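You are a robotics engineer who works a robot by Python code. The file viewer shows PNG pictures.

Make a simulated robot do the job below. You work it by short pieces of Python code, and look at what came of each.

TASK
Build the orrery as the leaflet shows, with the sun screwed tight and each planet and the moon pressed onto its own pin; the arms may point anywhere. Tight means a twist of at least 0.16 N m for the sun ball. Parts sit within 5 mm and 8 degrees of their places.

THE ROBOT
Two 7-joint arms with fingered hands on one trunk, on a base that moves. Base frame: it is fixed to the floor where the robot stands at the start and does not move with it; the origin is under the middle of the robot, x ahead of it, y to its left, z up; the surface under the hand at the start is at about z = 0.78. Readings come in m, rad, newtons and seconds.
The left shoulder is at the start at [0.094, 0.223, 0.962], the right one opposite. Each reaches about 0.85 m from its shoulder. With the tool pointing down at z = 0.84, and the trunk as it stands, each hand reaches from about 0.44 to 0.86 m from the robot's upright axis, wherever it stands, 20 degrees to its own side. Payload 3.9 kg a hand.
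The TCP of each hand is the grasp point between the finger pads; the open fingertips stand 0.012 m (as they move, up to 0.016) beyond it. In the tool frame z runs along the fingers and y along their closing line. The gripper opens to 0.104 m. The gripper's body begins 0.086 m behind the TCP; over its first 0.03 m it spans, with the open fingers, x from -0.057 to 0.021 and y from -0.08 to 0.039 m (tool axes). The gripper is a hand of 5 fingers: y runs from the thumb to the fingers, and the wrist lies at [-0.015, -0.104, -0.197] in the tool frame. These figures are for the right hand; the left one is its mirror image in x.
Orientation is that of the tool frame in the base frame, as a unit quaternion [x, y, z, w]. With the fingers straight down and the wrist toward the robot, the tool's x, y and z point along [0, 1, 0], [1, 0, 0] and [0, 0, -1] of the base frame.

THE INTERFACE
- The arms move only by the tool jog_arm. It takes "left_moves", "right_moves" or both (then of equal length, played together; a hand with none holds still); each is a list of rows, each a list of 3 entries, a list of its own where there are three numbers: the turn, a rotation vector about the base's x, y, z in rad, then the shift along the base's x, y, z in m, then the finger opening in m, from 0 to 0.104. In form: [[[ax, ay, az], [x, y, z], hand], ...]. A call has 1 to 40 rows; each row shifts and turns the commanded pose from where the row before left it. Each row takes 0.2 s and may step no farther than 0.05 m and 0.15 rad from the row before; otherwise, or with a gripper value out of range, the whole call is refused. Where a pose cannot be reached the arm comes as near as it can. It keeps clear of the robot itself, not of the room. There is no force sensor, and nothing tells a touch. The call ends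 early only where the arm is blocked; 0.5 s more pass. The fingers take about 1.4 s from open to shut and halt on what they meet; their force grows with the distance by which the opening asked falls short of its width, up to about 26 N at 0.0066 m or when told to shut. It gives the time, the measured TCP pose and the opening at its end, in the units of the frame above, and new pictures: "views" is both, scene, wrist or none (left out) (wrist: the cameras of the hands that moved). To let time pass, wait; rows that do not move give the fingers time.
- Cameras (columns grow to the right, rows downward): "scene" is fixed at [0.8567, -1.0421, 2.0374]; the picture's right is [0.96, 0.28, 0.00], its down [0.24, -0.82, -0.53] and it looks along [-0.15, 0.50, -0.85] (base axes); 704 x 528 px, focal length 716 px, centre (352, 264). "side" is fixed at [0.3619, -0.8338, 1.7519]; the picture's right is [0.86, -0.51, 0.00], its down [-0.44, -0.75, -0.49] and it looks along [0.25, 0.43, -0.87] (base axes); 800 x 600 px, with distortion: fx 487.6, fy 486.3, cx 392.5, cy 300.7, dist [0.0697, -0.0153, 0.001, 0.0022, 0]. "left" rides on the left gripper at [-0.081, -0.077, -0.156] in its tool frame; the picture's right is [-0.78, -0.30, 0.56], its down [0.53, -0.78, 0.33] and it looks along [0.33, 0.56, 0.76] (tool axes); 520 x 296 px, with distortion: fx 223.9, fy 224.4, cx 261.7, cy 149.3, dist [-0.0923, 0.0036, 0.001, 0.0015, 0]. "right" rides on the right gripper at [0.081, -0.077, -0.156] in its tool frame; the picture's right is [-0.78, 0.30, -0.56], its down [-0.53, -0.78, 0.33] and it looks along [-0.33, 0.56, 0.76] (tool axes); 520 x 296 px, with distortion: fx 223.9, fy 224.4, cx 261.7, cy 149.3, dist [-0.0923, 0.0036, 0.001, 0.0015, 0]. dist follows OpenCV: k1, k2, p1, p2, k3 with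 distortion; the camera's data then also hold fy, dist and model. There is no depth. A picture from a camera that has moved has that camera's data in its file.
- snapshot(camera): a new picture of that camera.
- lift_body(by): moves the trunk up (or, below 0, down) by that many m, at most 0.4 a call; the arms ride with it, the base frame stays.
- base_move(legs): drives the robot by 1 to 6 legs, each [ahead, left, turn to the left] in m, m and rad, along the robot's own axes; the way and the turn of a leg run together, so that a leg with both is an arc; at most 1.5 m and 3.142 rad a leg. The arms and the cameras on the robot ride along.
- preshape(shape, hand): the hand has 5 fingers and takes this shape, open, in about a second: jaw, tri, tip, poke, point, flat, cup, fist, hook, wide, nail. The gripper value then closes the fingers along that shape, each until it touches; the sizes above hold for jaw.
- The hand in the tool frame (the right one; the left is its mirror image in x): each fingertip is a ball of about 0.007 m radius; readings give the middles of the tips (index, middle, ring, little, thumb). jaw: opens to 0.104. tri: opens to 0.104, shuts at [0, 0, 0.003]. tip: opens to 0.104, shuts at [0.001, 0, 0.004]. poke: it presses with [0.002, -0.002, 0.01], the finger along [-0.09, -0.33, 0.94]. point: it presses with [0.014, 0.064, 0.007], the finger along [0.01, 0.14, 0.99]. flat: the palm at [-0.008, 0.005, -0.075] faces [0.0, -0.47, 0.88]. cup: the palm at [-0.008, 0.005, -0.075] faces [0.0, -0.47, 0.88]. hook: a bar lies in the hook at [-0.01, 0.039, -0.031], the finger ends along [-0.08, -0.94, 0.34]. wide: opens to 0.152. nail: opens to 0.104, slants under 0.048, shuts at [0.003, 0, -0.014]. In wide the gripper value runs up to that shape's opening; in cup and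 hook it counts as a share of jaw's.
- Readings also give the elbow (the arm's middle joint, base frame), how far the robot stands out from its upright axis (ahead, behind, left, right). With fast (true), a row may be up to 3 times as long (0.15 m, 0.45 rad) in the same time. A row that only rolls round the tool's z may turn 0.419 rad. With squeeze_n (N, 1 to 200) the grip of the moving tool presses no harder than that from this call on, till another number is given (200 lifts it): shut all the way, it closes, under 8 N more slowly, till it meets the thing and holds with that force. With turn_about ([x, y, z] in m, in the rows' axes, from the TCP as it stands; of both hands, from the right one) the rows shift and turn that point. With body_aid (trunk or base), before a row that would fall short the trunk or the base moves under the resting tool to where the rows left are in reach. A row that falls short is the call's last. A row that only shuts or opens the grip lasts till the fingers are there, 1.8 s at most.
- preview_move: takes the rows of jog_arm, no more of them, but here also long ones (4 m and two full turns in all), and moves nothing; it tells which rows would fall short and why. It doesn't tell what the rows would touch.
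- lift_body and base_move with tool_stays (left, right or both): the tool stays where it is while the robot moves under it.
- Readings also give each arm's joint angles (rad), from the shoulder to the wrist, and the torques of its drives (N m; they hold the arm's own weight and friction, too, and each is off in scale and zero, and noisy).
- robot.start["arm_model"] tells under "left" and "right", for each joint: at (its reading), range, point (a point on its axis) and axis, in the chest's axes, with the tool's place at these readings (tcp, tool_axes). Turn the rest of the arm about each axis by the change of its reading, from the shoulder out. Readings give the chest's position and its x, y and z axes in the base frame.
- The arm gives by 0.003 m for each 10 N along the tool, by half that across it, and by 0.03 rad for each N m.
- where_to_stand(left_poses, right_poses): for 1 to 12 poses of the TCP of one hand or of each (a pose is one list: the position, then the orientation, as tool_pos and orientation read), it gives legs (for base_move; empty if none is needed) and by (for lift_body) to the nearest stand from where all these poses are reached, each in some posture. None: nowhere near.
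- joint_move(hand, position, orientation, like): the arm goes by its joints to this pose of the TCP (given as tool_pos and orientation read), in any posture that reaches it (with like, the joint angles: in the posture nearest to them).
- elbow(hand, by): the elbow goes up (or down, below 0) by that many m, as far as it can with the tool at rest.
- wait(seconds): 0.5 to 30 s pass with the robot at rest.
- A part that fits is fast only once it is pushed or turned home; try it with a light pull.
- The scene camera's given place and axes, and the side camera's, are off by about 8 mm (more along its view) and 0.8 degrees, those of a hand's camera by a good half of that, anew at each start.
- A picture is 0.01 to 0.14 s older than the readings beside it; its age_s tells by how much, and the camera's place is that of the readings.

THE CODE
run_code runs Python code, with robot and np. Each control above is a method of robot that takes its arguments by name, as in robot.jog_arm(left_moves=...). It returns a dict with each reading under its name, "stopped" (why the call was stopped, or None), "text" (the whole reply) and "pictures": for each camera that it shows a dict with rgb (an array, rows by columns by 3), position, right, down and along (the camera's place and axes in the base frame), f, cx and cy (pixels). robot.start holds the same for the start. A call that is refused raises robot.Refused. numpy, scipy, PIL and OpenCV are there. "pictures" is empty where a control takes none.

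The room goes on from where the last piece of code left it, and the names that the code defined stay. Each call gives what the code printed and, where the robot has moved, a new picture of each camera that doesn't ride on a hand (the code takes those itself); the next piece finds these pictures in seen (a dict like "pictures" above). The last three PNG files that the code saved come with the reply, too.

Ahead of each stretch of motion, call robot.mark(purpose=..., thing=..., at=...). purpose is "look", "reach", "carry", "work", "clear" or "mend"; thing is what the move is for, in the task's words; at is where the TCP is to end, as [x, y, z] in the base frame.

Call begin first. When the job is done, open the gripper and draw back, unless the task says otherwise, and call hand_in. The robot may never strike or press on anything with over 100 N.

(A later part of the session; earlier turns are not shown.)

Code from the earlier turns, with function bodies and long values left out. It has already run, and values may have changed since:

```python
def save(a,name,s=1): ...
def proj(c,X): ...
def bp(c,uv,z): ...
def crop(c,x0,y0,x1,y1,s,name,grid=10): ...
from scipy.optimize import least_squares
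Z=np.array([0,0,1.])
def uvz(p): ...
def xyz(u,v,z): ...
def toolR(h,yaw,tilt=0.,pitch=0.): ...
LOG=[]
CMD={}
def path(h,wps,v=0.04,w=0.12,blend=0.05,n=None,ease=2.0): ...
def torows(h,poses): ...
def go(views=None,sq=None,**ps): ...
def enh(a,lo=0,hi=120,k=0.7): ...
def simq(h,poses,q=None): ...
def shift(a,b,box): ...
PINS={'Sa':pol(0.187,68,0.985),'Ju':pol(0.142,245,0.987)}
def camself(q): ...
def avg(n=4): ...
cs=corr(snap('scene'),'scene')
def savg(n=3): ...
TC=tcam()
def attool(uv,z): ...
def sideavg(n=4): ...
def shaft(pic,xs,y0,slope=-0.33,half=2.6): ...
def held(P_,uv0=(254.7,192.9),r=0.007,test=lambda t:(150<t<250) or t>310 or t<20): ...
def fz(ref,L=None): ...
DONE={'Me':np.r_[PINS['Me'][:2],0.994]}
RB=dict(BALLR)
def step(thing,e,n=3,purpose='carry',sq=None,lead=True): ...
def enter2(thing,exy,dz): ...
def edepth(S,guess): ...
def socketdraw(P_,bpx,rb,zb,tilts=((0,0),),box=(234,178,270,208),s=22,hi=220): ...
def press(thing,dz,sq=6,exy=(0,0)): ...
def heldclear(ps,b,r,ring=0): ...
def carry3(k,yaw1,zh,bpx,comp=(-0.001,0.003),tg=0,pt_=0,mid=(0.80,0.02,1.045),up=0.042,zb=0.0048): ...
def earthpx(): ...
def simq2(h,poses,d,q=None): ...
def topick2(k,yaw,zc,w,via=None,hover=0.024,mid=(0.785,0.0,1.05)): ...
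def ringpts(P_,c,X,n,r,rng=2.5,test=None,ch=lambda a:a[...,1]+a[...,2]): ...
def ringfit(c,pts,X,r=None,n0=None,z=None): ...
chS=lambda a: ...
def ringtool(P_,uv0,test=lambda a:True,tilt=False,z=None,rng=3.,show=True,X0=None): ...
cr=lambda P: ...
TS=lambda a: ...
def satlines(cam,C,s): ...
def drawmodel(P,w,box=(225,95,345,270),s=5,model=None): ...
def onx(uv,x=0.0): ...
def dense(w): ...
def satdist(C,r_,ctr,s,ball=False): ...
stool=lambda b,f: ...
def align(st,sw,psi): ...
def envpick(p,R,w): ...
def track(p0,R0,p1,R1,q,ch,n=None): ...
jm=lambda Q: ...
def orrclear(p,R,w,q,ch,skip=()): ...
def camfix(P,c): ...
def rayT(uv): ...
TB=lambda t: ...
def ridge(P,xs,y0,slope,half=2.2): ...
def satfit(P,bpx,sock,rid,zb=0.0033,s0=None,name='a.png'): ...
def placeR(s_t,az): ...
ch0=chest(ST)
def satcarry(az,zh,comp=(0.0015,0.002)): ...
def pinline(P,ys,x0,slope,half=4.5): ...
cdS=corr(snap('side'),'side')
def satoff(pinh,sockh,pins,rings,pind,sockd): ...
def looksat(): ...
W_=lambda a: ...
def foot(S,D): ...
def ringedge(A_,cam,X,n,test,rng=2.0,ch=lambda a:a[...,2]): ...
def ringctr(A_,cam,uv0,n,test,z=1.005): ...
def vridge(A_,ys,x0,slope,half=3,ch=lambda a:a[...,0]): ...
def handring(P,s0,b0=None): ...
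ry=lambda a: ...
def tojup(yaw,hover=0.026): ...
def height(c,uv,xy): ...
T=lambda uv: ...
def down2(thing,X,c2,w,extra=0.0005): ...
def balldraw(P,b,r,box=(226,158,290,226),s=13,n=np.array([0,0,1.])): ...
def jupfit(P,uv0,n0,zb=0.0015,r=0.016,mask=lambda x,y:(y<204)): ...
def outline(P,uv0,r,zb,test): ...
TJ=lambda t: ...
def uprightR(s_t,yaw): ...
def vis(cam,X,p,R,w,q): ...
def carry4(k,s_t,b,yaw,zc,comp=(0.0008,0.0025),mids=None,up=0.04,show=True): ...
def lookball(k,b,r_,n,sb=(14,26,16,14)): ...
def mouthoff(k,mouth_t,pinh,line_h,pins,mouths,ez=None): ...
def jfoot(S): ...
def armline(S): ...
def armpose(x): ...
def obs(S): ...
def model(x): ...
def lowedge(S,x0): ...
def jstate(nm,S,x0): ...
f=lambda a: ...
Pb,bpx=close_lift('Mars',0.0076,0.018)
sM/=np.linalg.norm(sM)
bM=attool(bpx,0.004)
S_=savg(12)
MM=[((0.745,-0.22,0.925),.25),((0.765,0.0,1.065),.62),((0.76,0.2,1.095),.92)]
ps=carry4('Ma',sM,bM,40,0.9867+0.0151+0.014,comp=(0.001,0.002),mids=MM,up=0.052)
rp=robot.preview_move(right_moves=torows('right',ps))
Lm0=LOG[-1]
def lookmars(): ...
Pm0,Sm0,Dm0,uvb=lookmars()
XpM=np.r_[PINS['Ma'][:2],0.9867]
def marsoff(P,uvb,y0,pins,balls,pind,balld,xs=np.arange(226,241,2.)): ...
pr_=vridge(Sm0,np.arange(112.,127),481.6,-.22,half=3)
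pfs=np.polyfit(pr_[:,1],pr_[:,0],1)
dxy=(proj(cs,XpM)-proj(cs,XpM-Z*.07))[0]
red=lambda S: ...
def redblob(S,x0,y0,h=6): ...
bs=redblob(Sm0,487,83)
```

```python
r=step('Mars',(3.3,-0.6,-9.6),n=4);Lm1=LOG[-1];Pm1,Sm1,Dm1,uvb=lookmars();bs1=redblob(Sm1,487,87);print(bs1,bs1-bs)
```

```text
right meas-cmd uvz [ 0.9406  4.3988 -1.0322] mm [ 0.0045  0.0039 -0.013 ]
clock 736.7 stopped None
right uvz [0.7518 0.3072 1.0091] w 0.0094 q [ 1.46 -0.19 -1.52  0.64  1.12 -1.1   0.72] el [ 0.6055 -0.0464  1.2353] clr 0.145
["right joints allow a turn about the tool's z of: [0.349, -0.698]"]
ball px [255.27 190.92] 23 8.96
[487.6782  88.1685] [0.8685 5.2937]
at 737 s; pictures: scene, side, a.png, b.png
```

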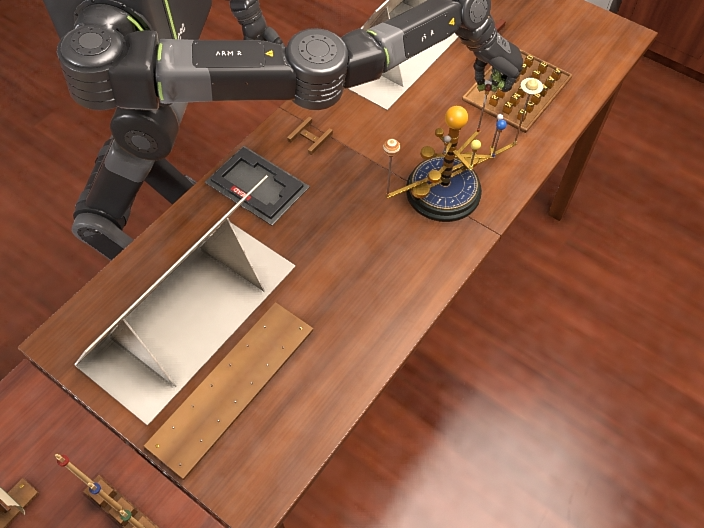

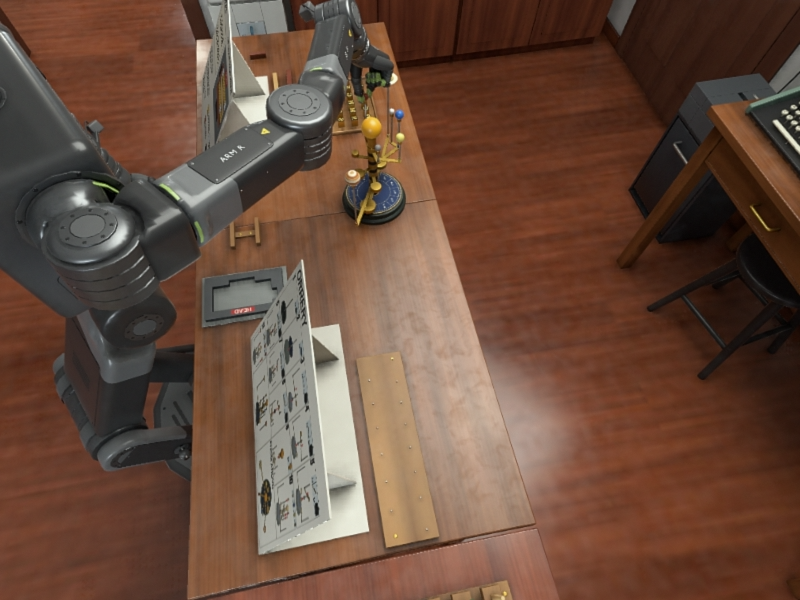

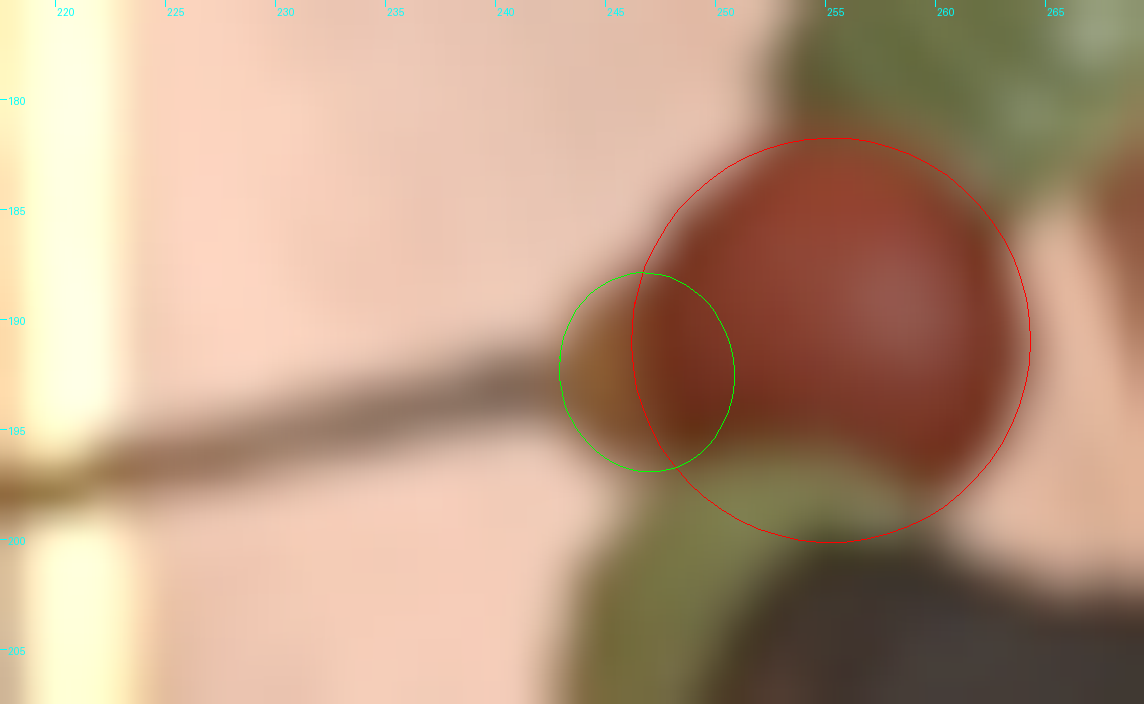

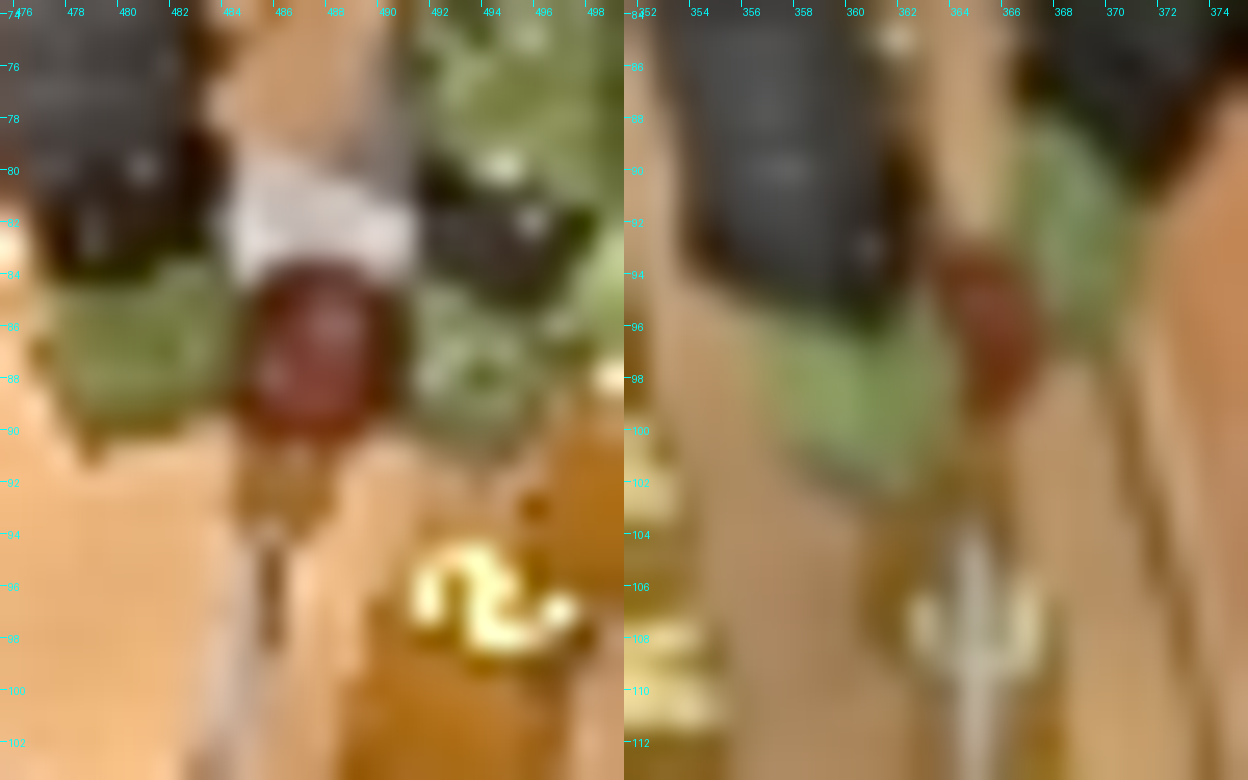

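```python
e=marsoff(Pm1,uvb,196.2,np.array([485.8,93.5]),(487.6,87.4),np.array([365.0,103.6]),(364.8,96.4))
r=enter2('Mars',(0,0),9.8);Lm2=LOG[-1];print(fz([Lm0,Lm1]));Pm2,Sm2,Dm2,uvb2=lookmars();bs2=redblob(Sm2,487,91);print(bs2,bs2-bs1)
def mfoot(S): return redblob(S,478,130,h=3)
print('foot',mfoot(Sm2)-mfoot(Sm1))
```

```text
e uvz [ 0.8 -0.4  2.9] res [ 0.3 -0.3 -0.6  0.7  0.8] sd [0.4 0.5 0.9]
right meas-cmd uvz [ 1.6765  2.9641 -1.0322] mm [ 0.0045  0.0039 -0.013 ]
clock 738.1 stopped None
right uvz [0.7525 0.3057 0.9993] w 0.0094 q [ 1.44 -0.2  -1.53  0.63  1.11 -1.09  0.72] el [ 0.6028 -0.046   1.23  ] clr 0.141
["right joints allow a turn about the tool's z of: [0.349, -0.524]"]
[-0.4 -0.4  0.7]
ball px [255.24 190.65] 24 8.85
[487.0452  90.8894] [-0.633   2.7209]
foot [ 0.0876 -0.3567]
at 738 s; pictures: scene, side, a.png, b.png
```

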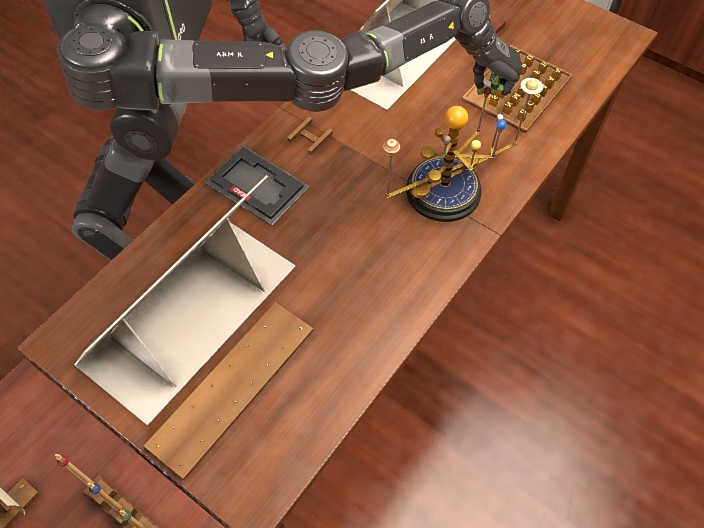

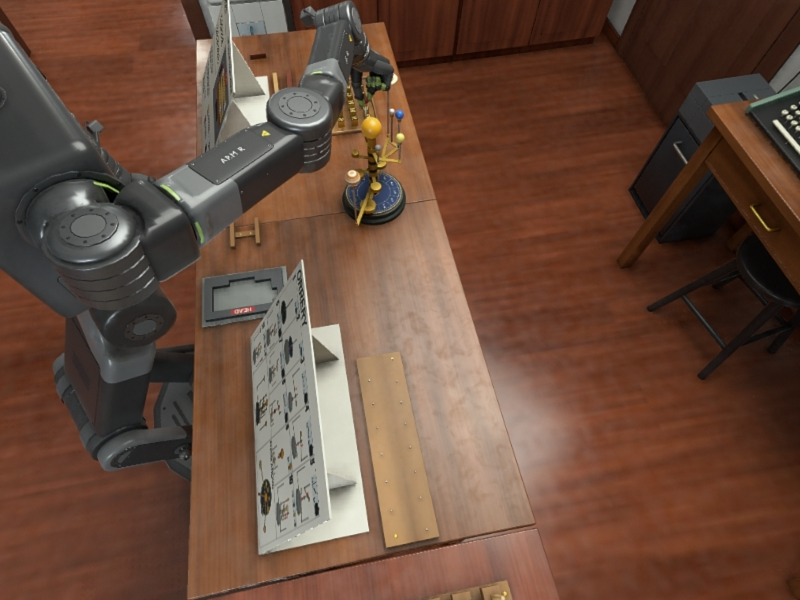

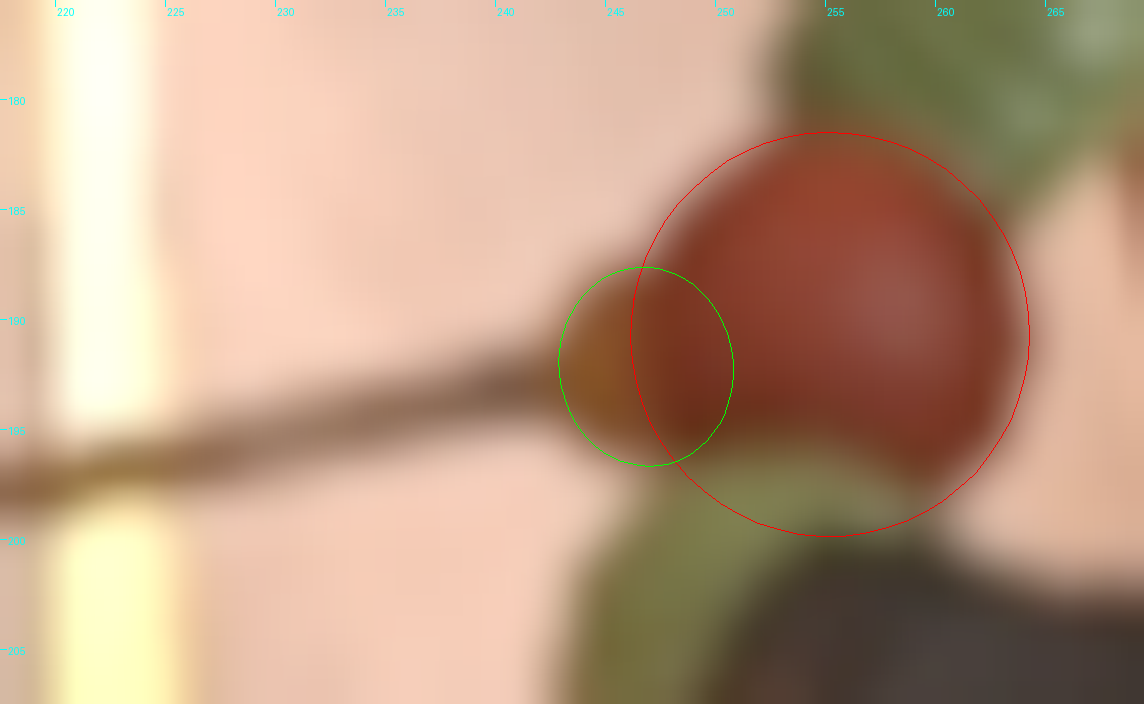

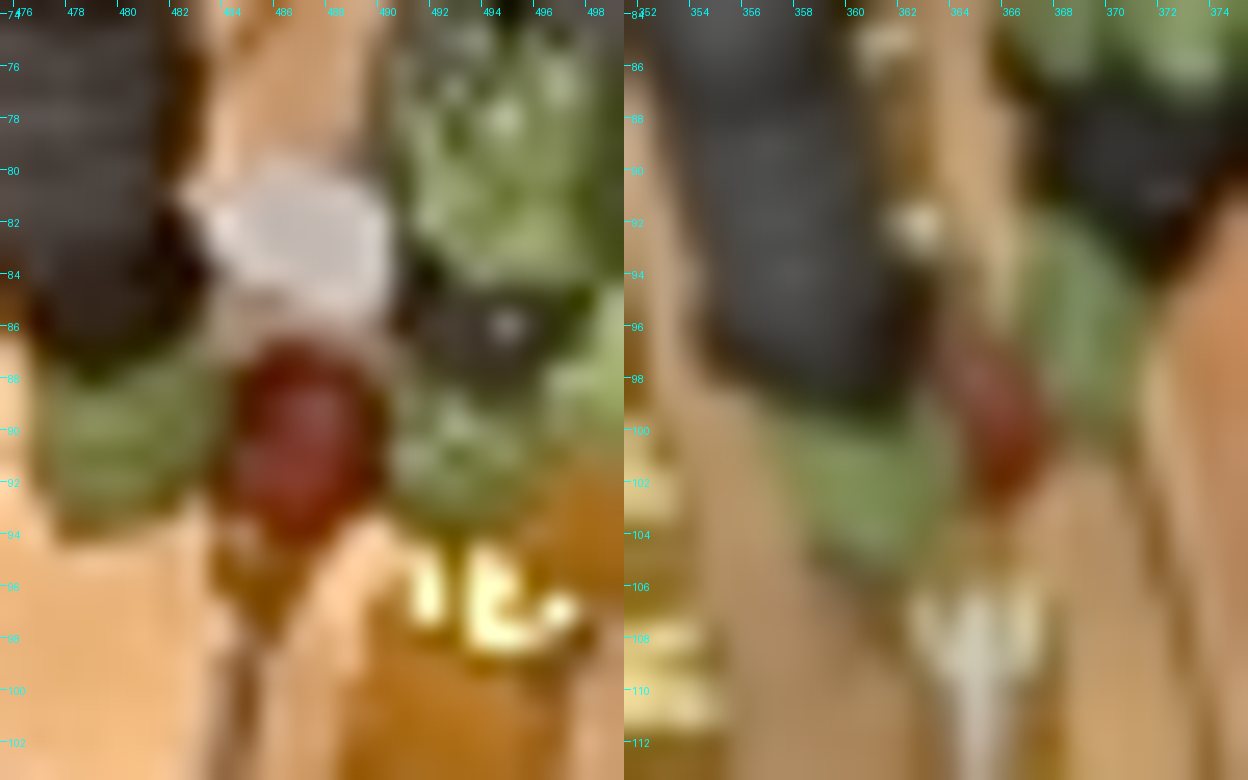

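```python
r=press('Mars',5.8,sq=6,exy=(-0.2,1.3));Lm3=LOG[-1];print(fz([Lm0,Lm1]));Pm3,Sm3,Dm3,uvb3=lookmars();bs3=redblob(Sm3,487,91);print(bs3-bs1,'foot',mfoot(Sm3)-mfoot(Sm1),'base',shift(W_(Sm1),W_(Sm3),(425,200,480,222)))
save(np.hstack([np.array(crop(enh(X,20,235),464,78,498,144,12,None,grid=5)) for X in (Sm1,Sm2,Sm3)]),'c.png')
```

```text
right meas-cmd uvz [-0.0396  4.5844 -1.0322] mm [ 0.0041  0.002  -0.0101]
clock 739.0 stopped None
right uvz [0.7506 0.3086 0.9935] w 0.0095 q [ 1.43 -0.21 -1.53  0.6   1.1  -1.07  0.72] el [ 0.6003 -0.045   1.2284] clr 0.140
["right joints allow a turn about the tool's z of: [0.349, -0.524]"]
[0.1 1.3 2. ]
ball px [255.75 190.04] 26 8.94
[-0.7601  3.6248] foot [-0.0129  0.5524] base [-0.0063  0.0056]
at 739 s; pictures: scene, side, a.png, b.png, c.png
```

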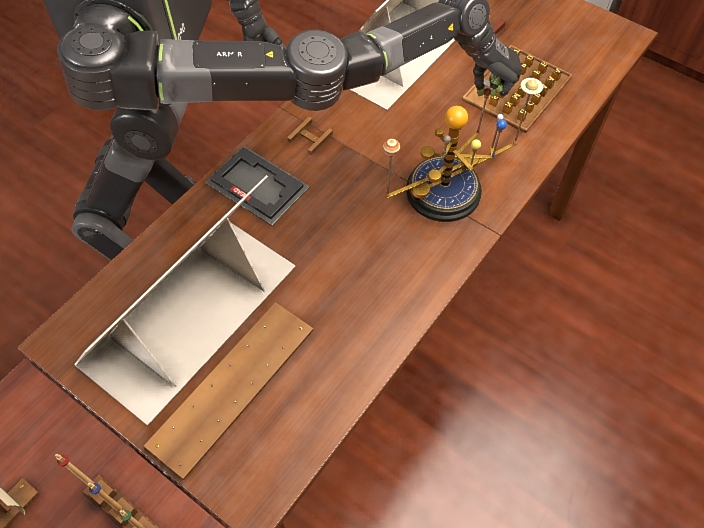

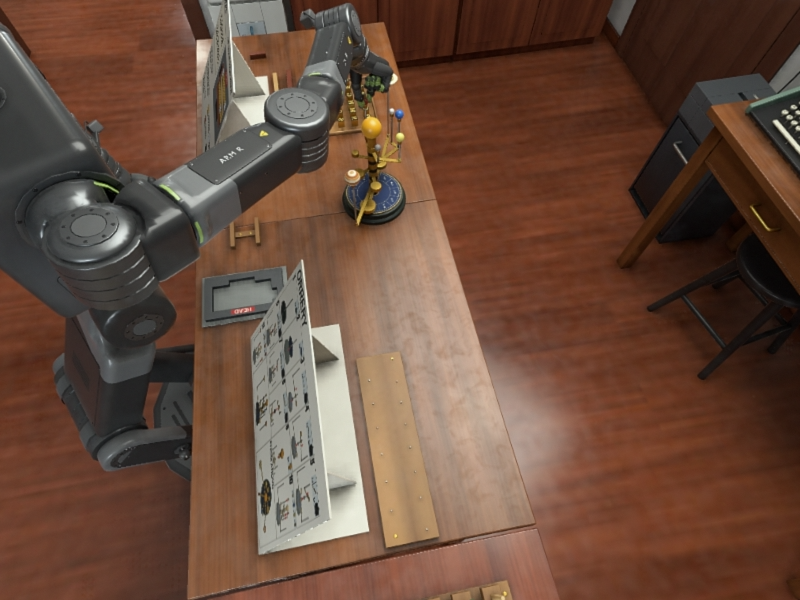

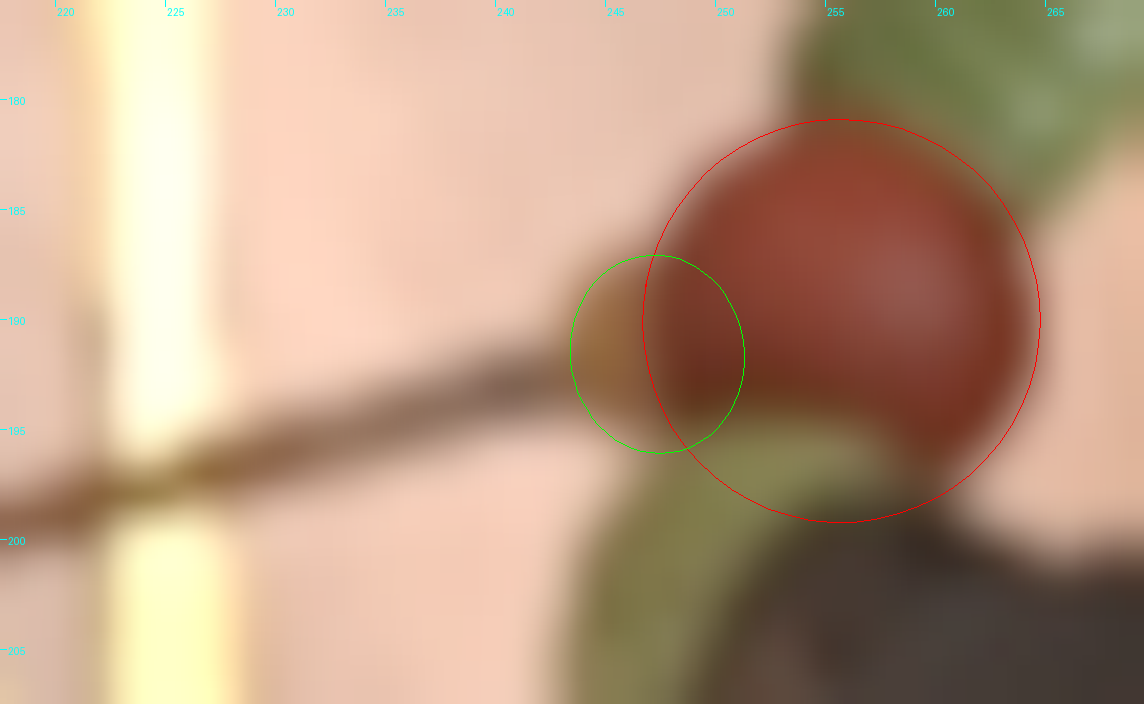

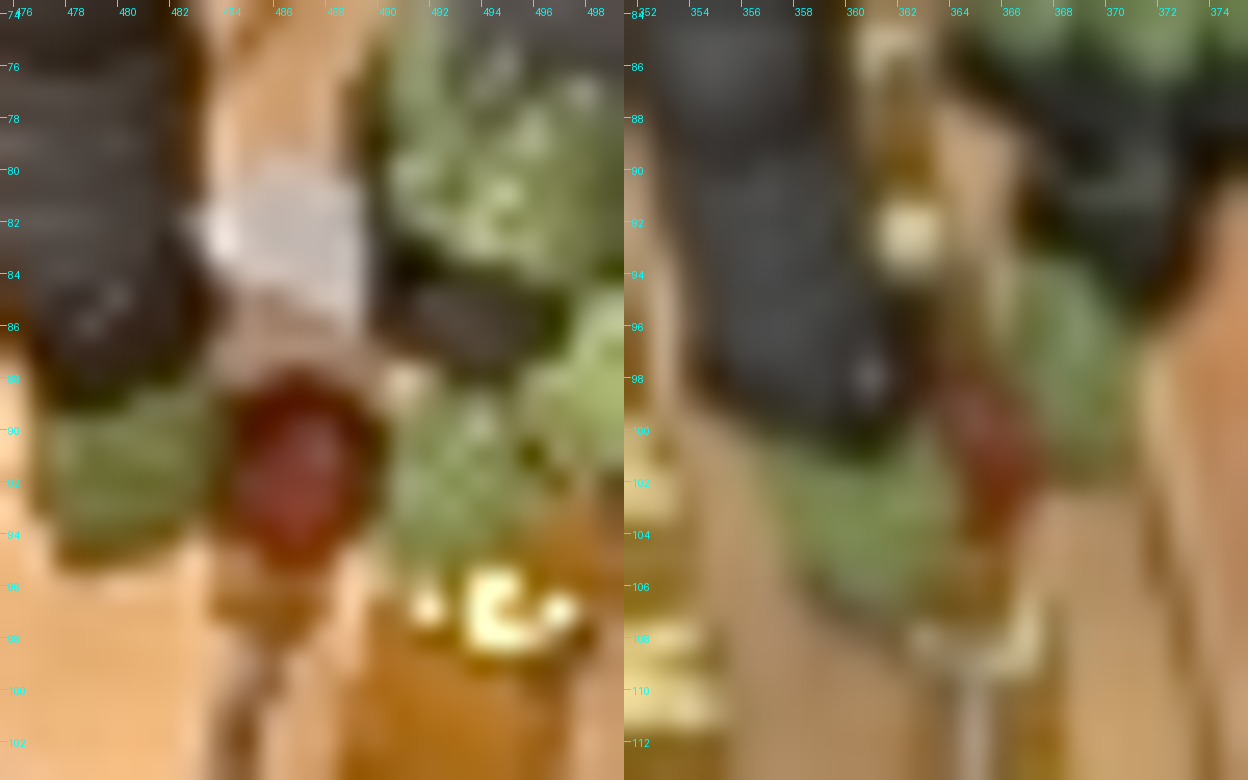

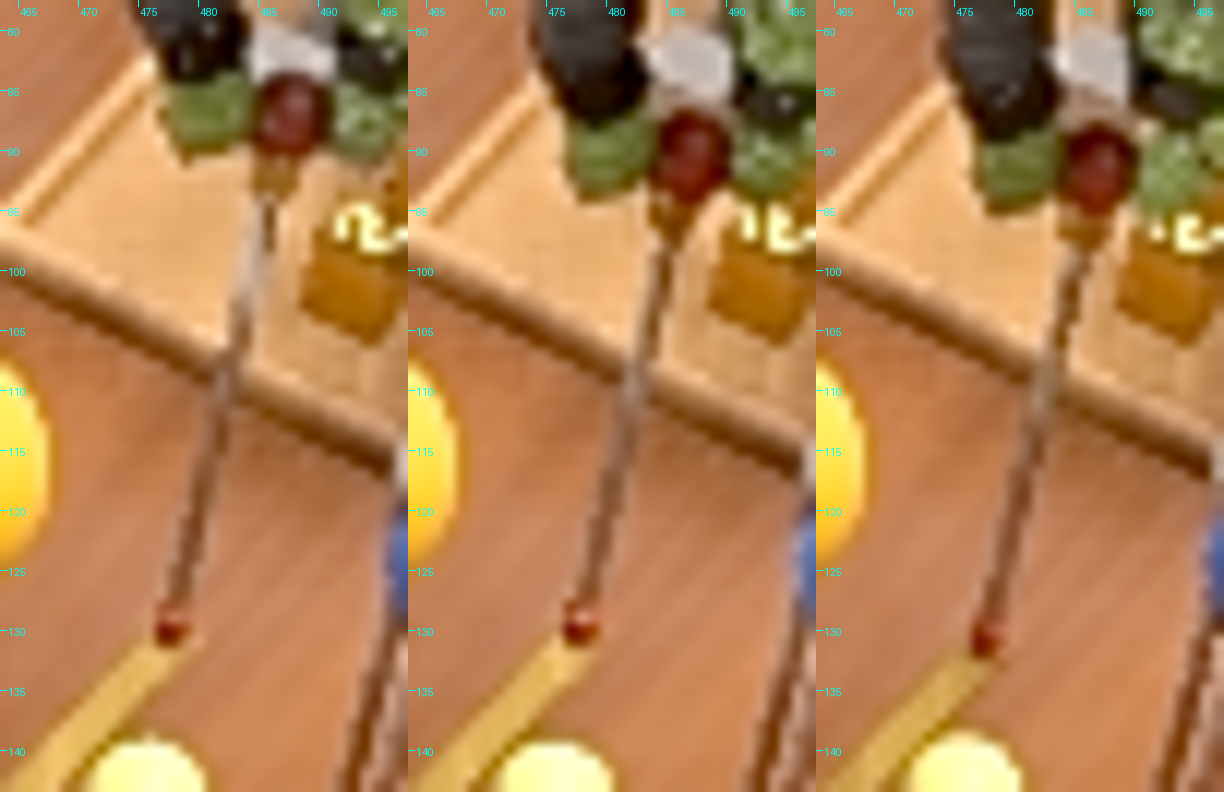

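```python
r=step('Mars (light pull)',(0,-3.8,9.5),n=5,purpose='work',sq=6,lead=False);Lm4=LOG[-1];print(fz([Lm0,Lm1]));Pm4,Sm4,Dm4,uvb4=lookmars();bs4=redblob(Sm4,486,90);print(bs4-bs3,'foot',mfoot(Sm4)-mfoot(Sm1),mfoot(Sm4)-mfoot(Sm3))
save(np.hstack([np.array(crop(enh(X,20,235),464,78,498,144,12,None,grid=5)) for X in (Sm1,Sm3,Sm4)]),'c.png')
```

```text
right meas-cmd uvz [ 1.3929  1.2431 -1.7322] mm [ 0.0045  0.0039 -0.013 ]
clock 740.4 stopped None
right uvz [0.752  0.3015 1.0023] w 0.0093 q [ 1.43 -0.18 -1.53  0.66  1.09 -1.09  0.74] el [ 0.6081 -0.0513  1.2364] clr 0.145
["right joints allow a turn about the tool's z of: [0.349, -0.698]"]
[ 0.4 -0.2 -3. ]
ball px [255.44 190.55] 25 8.92
[-0.5842 -0.5787] foot [ 0.9075 -1.3124] [ 0.9205 -1.8647]
at 740 s; pictures: scene, side, a.png, b.png, c.png
```

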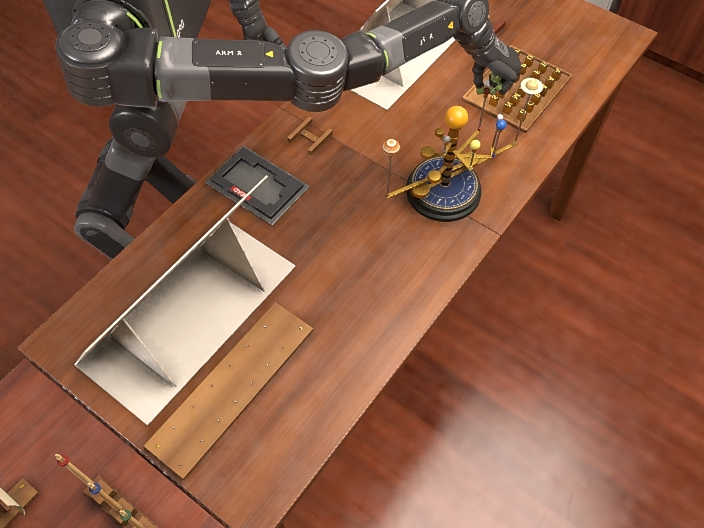

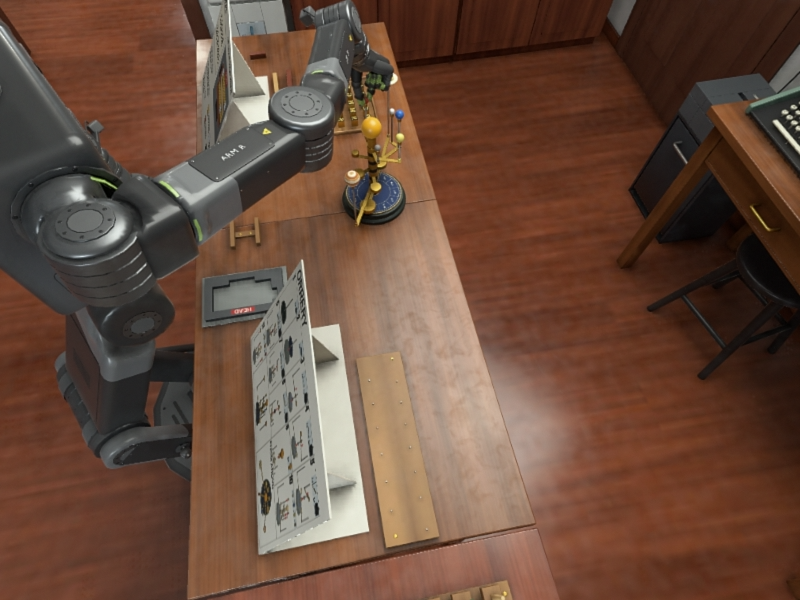

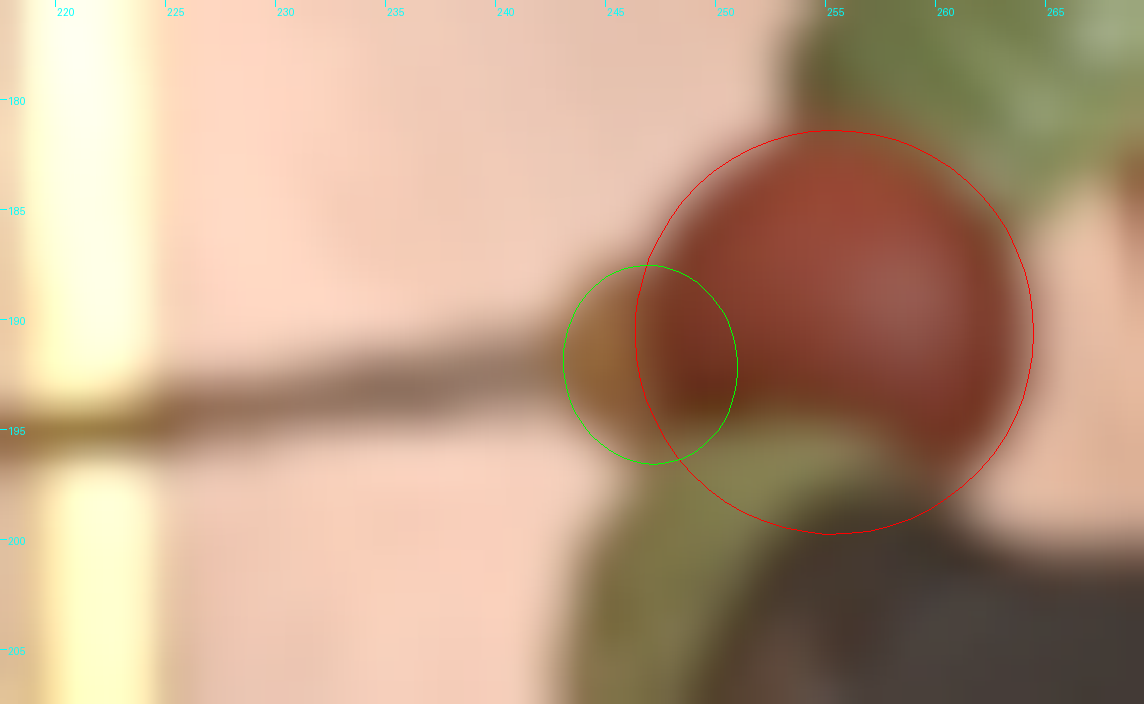

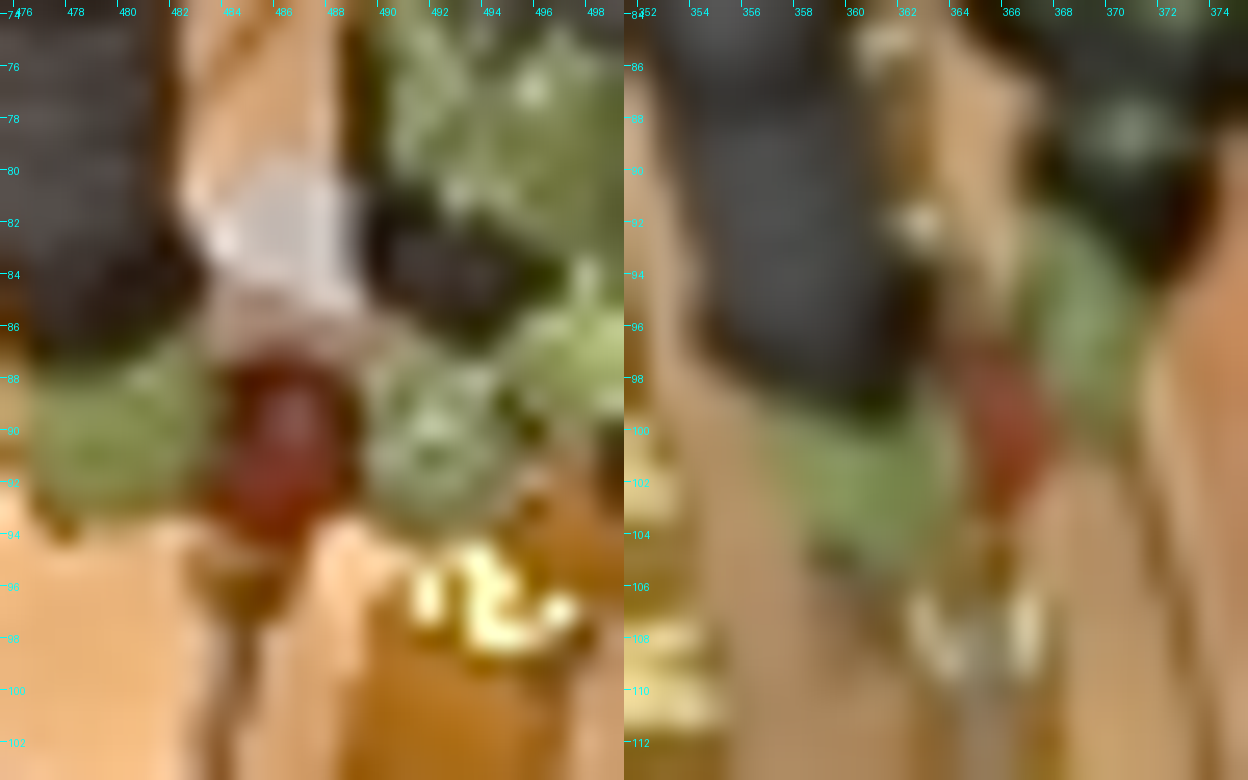

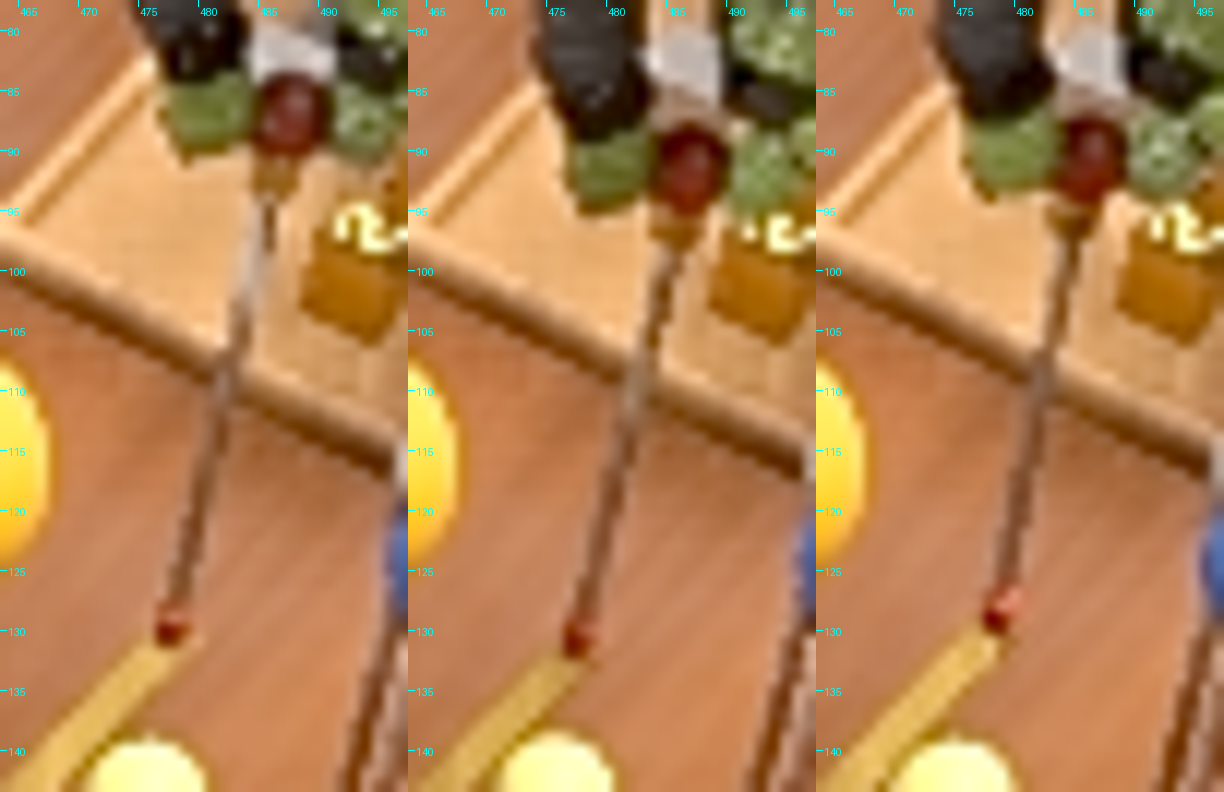

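```python
DONE['Ma']=np.r_[PINS['Ma'][:2]+xyz(.002,0,0)[:2],0.9867+0.0076]
p0,Rc,_=CMD['right'];p1=p0+xyz(0,0.0022,-0.0048)
ps1=[(p0+(p1-p0)*.5,Rc,0.0),(p1,Rc,0.0),(p1,Rc,0.028)]+[(p1+[0,0,d],Rc,0.028) for d in (.005,.015,.028)]
sv=CMD['right'];CMD['right']=list(ps1[-1]);pu=ps1[-1][0];Re=toolR('right',50,0,-15)
ps2=path('right',[(pu+xyz(-.006,0,.035),None,.035),(xyz(0.655,0.25,1.095),None,.05),(xyz(0.555,0.125,1.09),Re,.06)],v=0.036,w=0.1,blend=0.04,ease=2.5)
Q,cl=simq('right',ps2);print(len(ps2),'cl',cl.min().round(3),[(round(o_[0],3),o_[1]) for o_ in (orrclear(p,R,w_,q,ch0,skip=('table',)) for (p,R,w_),q in zip(ps2,Q))],'cam',min(camself(q) for q in Q).round(3),jm(Q),Q[-1].round(2))
CMD['right']=sv;rp=robot.preview_move(right_moves=torows('right',ps1+ps2));print(rp['text'][:300])
```

```text
10 cl 0.16 [(0.031, 'Ma'), (0.046, 'Ma'), (0.064, 'Ma'), (0.086, 'Ma'), (0.094, 'sun'), (0.101, 'sun'), (0.114, 'sun'), (0.134, 'sun'), (0.136, 'Ju'), (0.139, 'Ju')] cam 0.108 0.18023259297806948 [ 1.55  0.38 -1.65  2.33  0.59 -1.54  1.62]
every row is in reach
right fingertips at the last pose, as now bent (base frame): [[0.574, -0.064, 1.087], [0.555, -0.086, 1.144], [0.56, -0.104, 1.149], [0.564, -0.114, 1.154], [0.554, -0.075, 1.082]]
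at 740 s; pictures: scene, side
```

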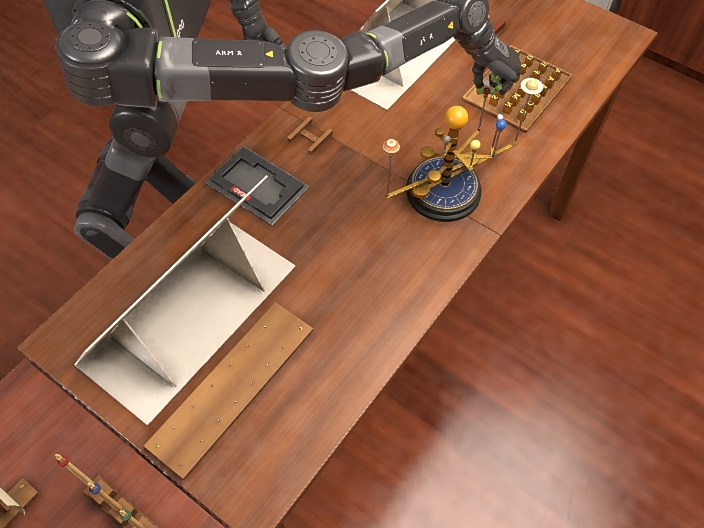

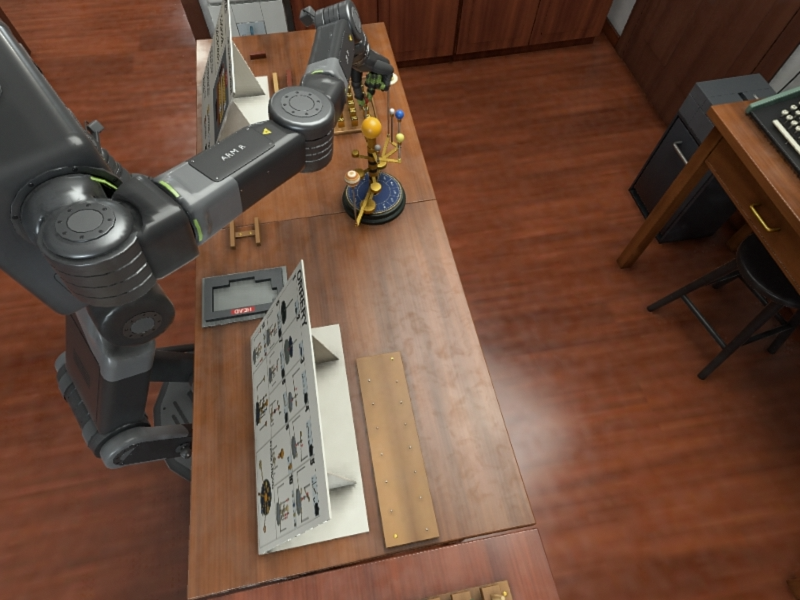

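```python
CMD['right']=list(ps1[-1]);Re=toolR('right',55,0,-8)
ps2=path('right',[(pu+xyz(-.006,0,.035),None,.04),(xyz(0.655,0.25,1.095),None,.065),(xyz(0.57,0.14,1.095),Re,.09)],v=0.036,w=0.1,blend=0.04,ease=2.5)
Q,cl=simq('right',ps2);oc=min(orrclear(p,R,w_,q,ch0,skip=('table',)) for (p,R,w_),q in zip(ps2,Q));print(cl.min(),oc);CMD['right']=sv
rp=robot.preview_move(right_moves=torows('right',ps1+ps2));assert 'every row is in reach' in rp['text'] and oc[0]>.02
robot.mark(purpose='clear',thing='Mars',at=ps2[-1][0].tolist())
r=go(right=ps1+ps2,sq=2.5)
PF=avg(10);SF=savg(12);DF=sideavg(12)
save(np.array(crop(enh(PF['rgb'].astype(float),0,240),180,40,420,260,5,None,grid=0)),'a.png')
save(np.hstack([np.array(crop(enh(SF,10,245),372,66,552,226,5,None,grid=0)),np.array(crop(enh(DF,10,235),325,66,425,226,5,None,grid=0))]),'b.png')
```

```text
0.15916943358718044 (0.030594794682655215, 'Ma')
right meas-cmd uvz [ 0.1697  1.9724 -0.6   ] mm [ 0.0031  0.0046 -0.0086]
clock 745.7 stopped None
right uvz [0.5702 0.142  1.0944] w 0.0946 q [ 1.54  0.39 -1.56  2.18  0.78 -1.41  1.39] el [ 0.6954 -0.2178  1.268 ] clr 0.168
["right joints allow a turn about the tool's z of: [1.745, -4.014]"]
at 746 s; pictures: scene, side, a.png, b.png
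```

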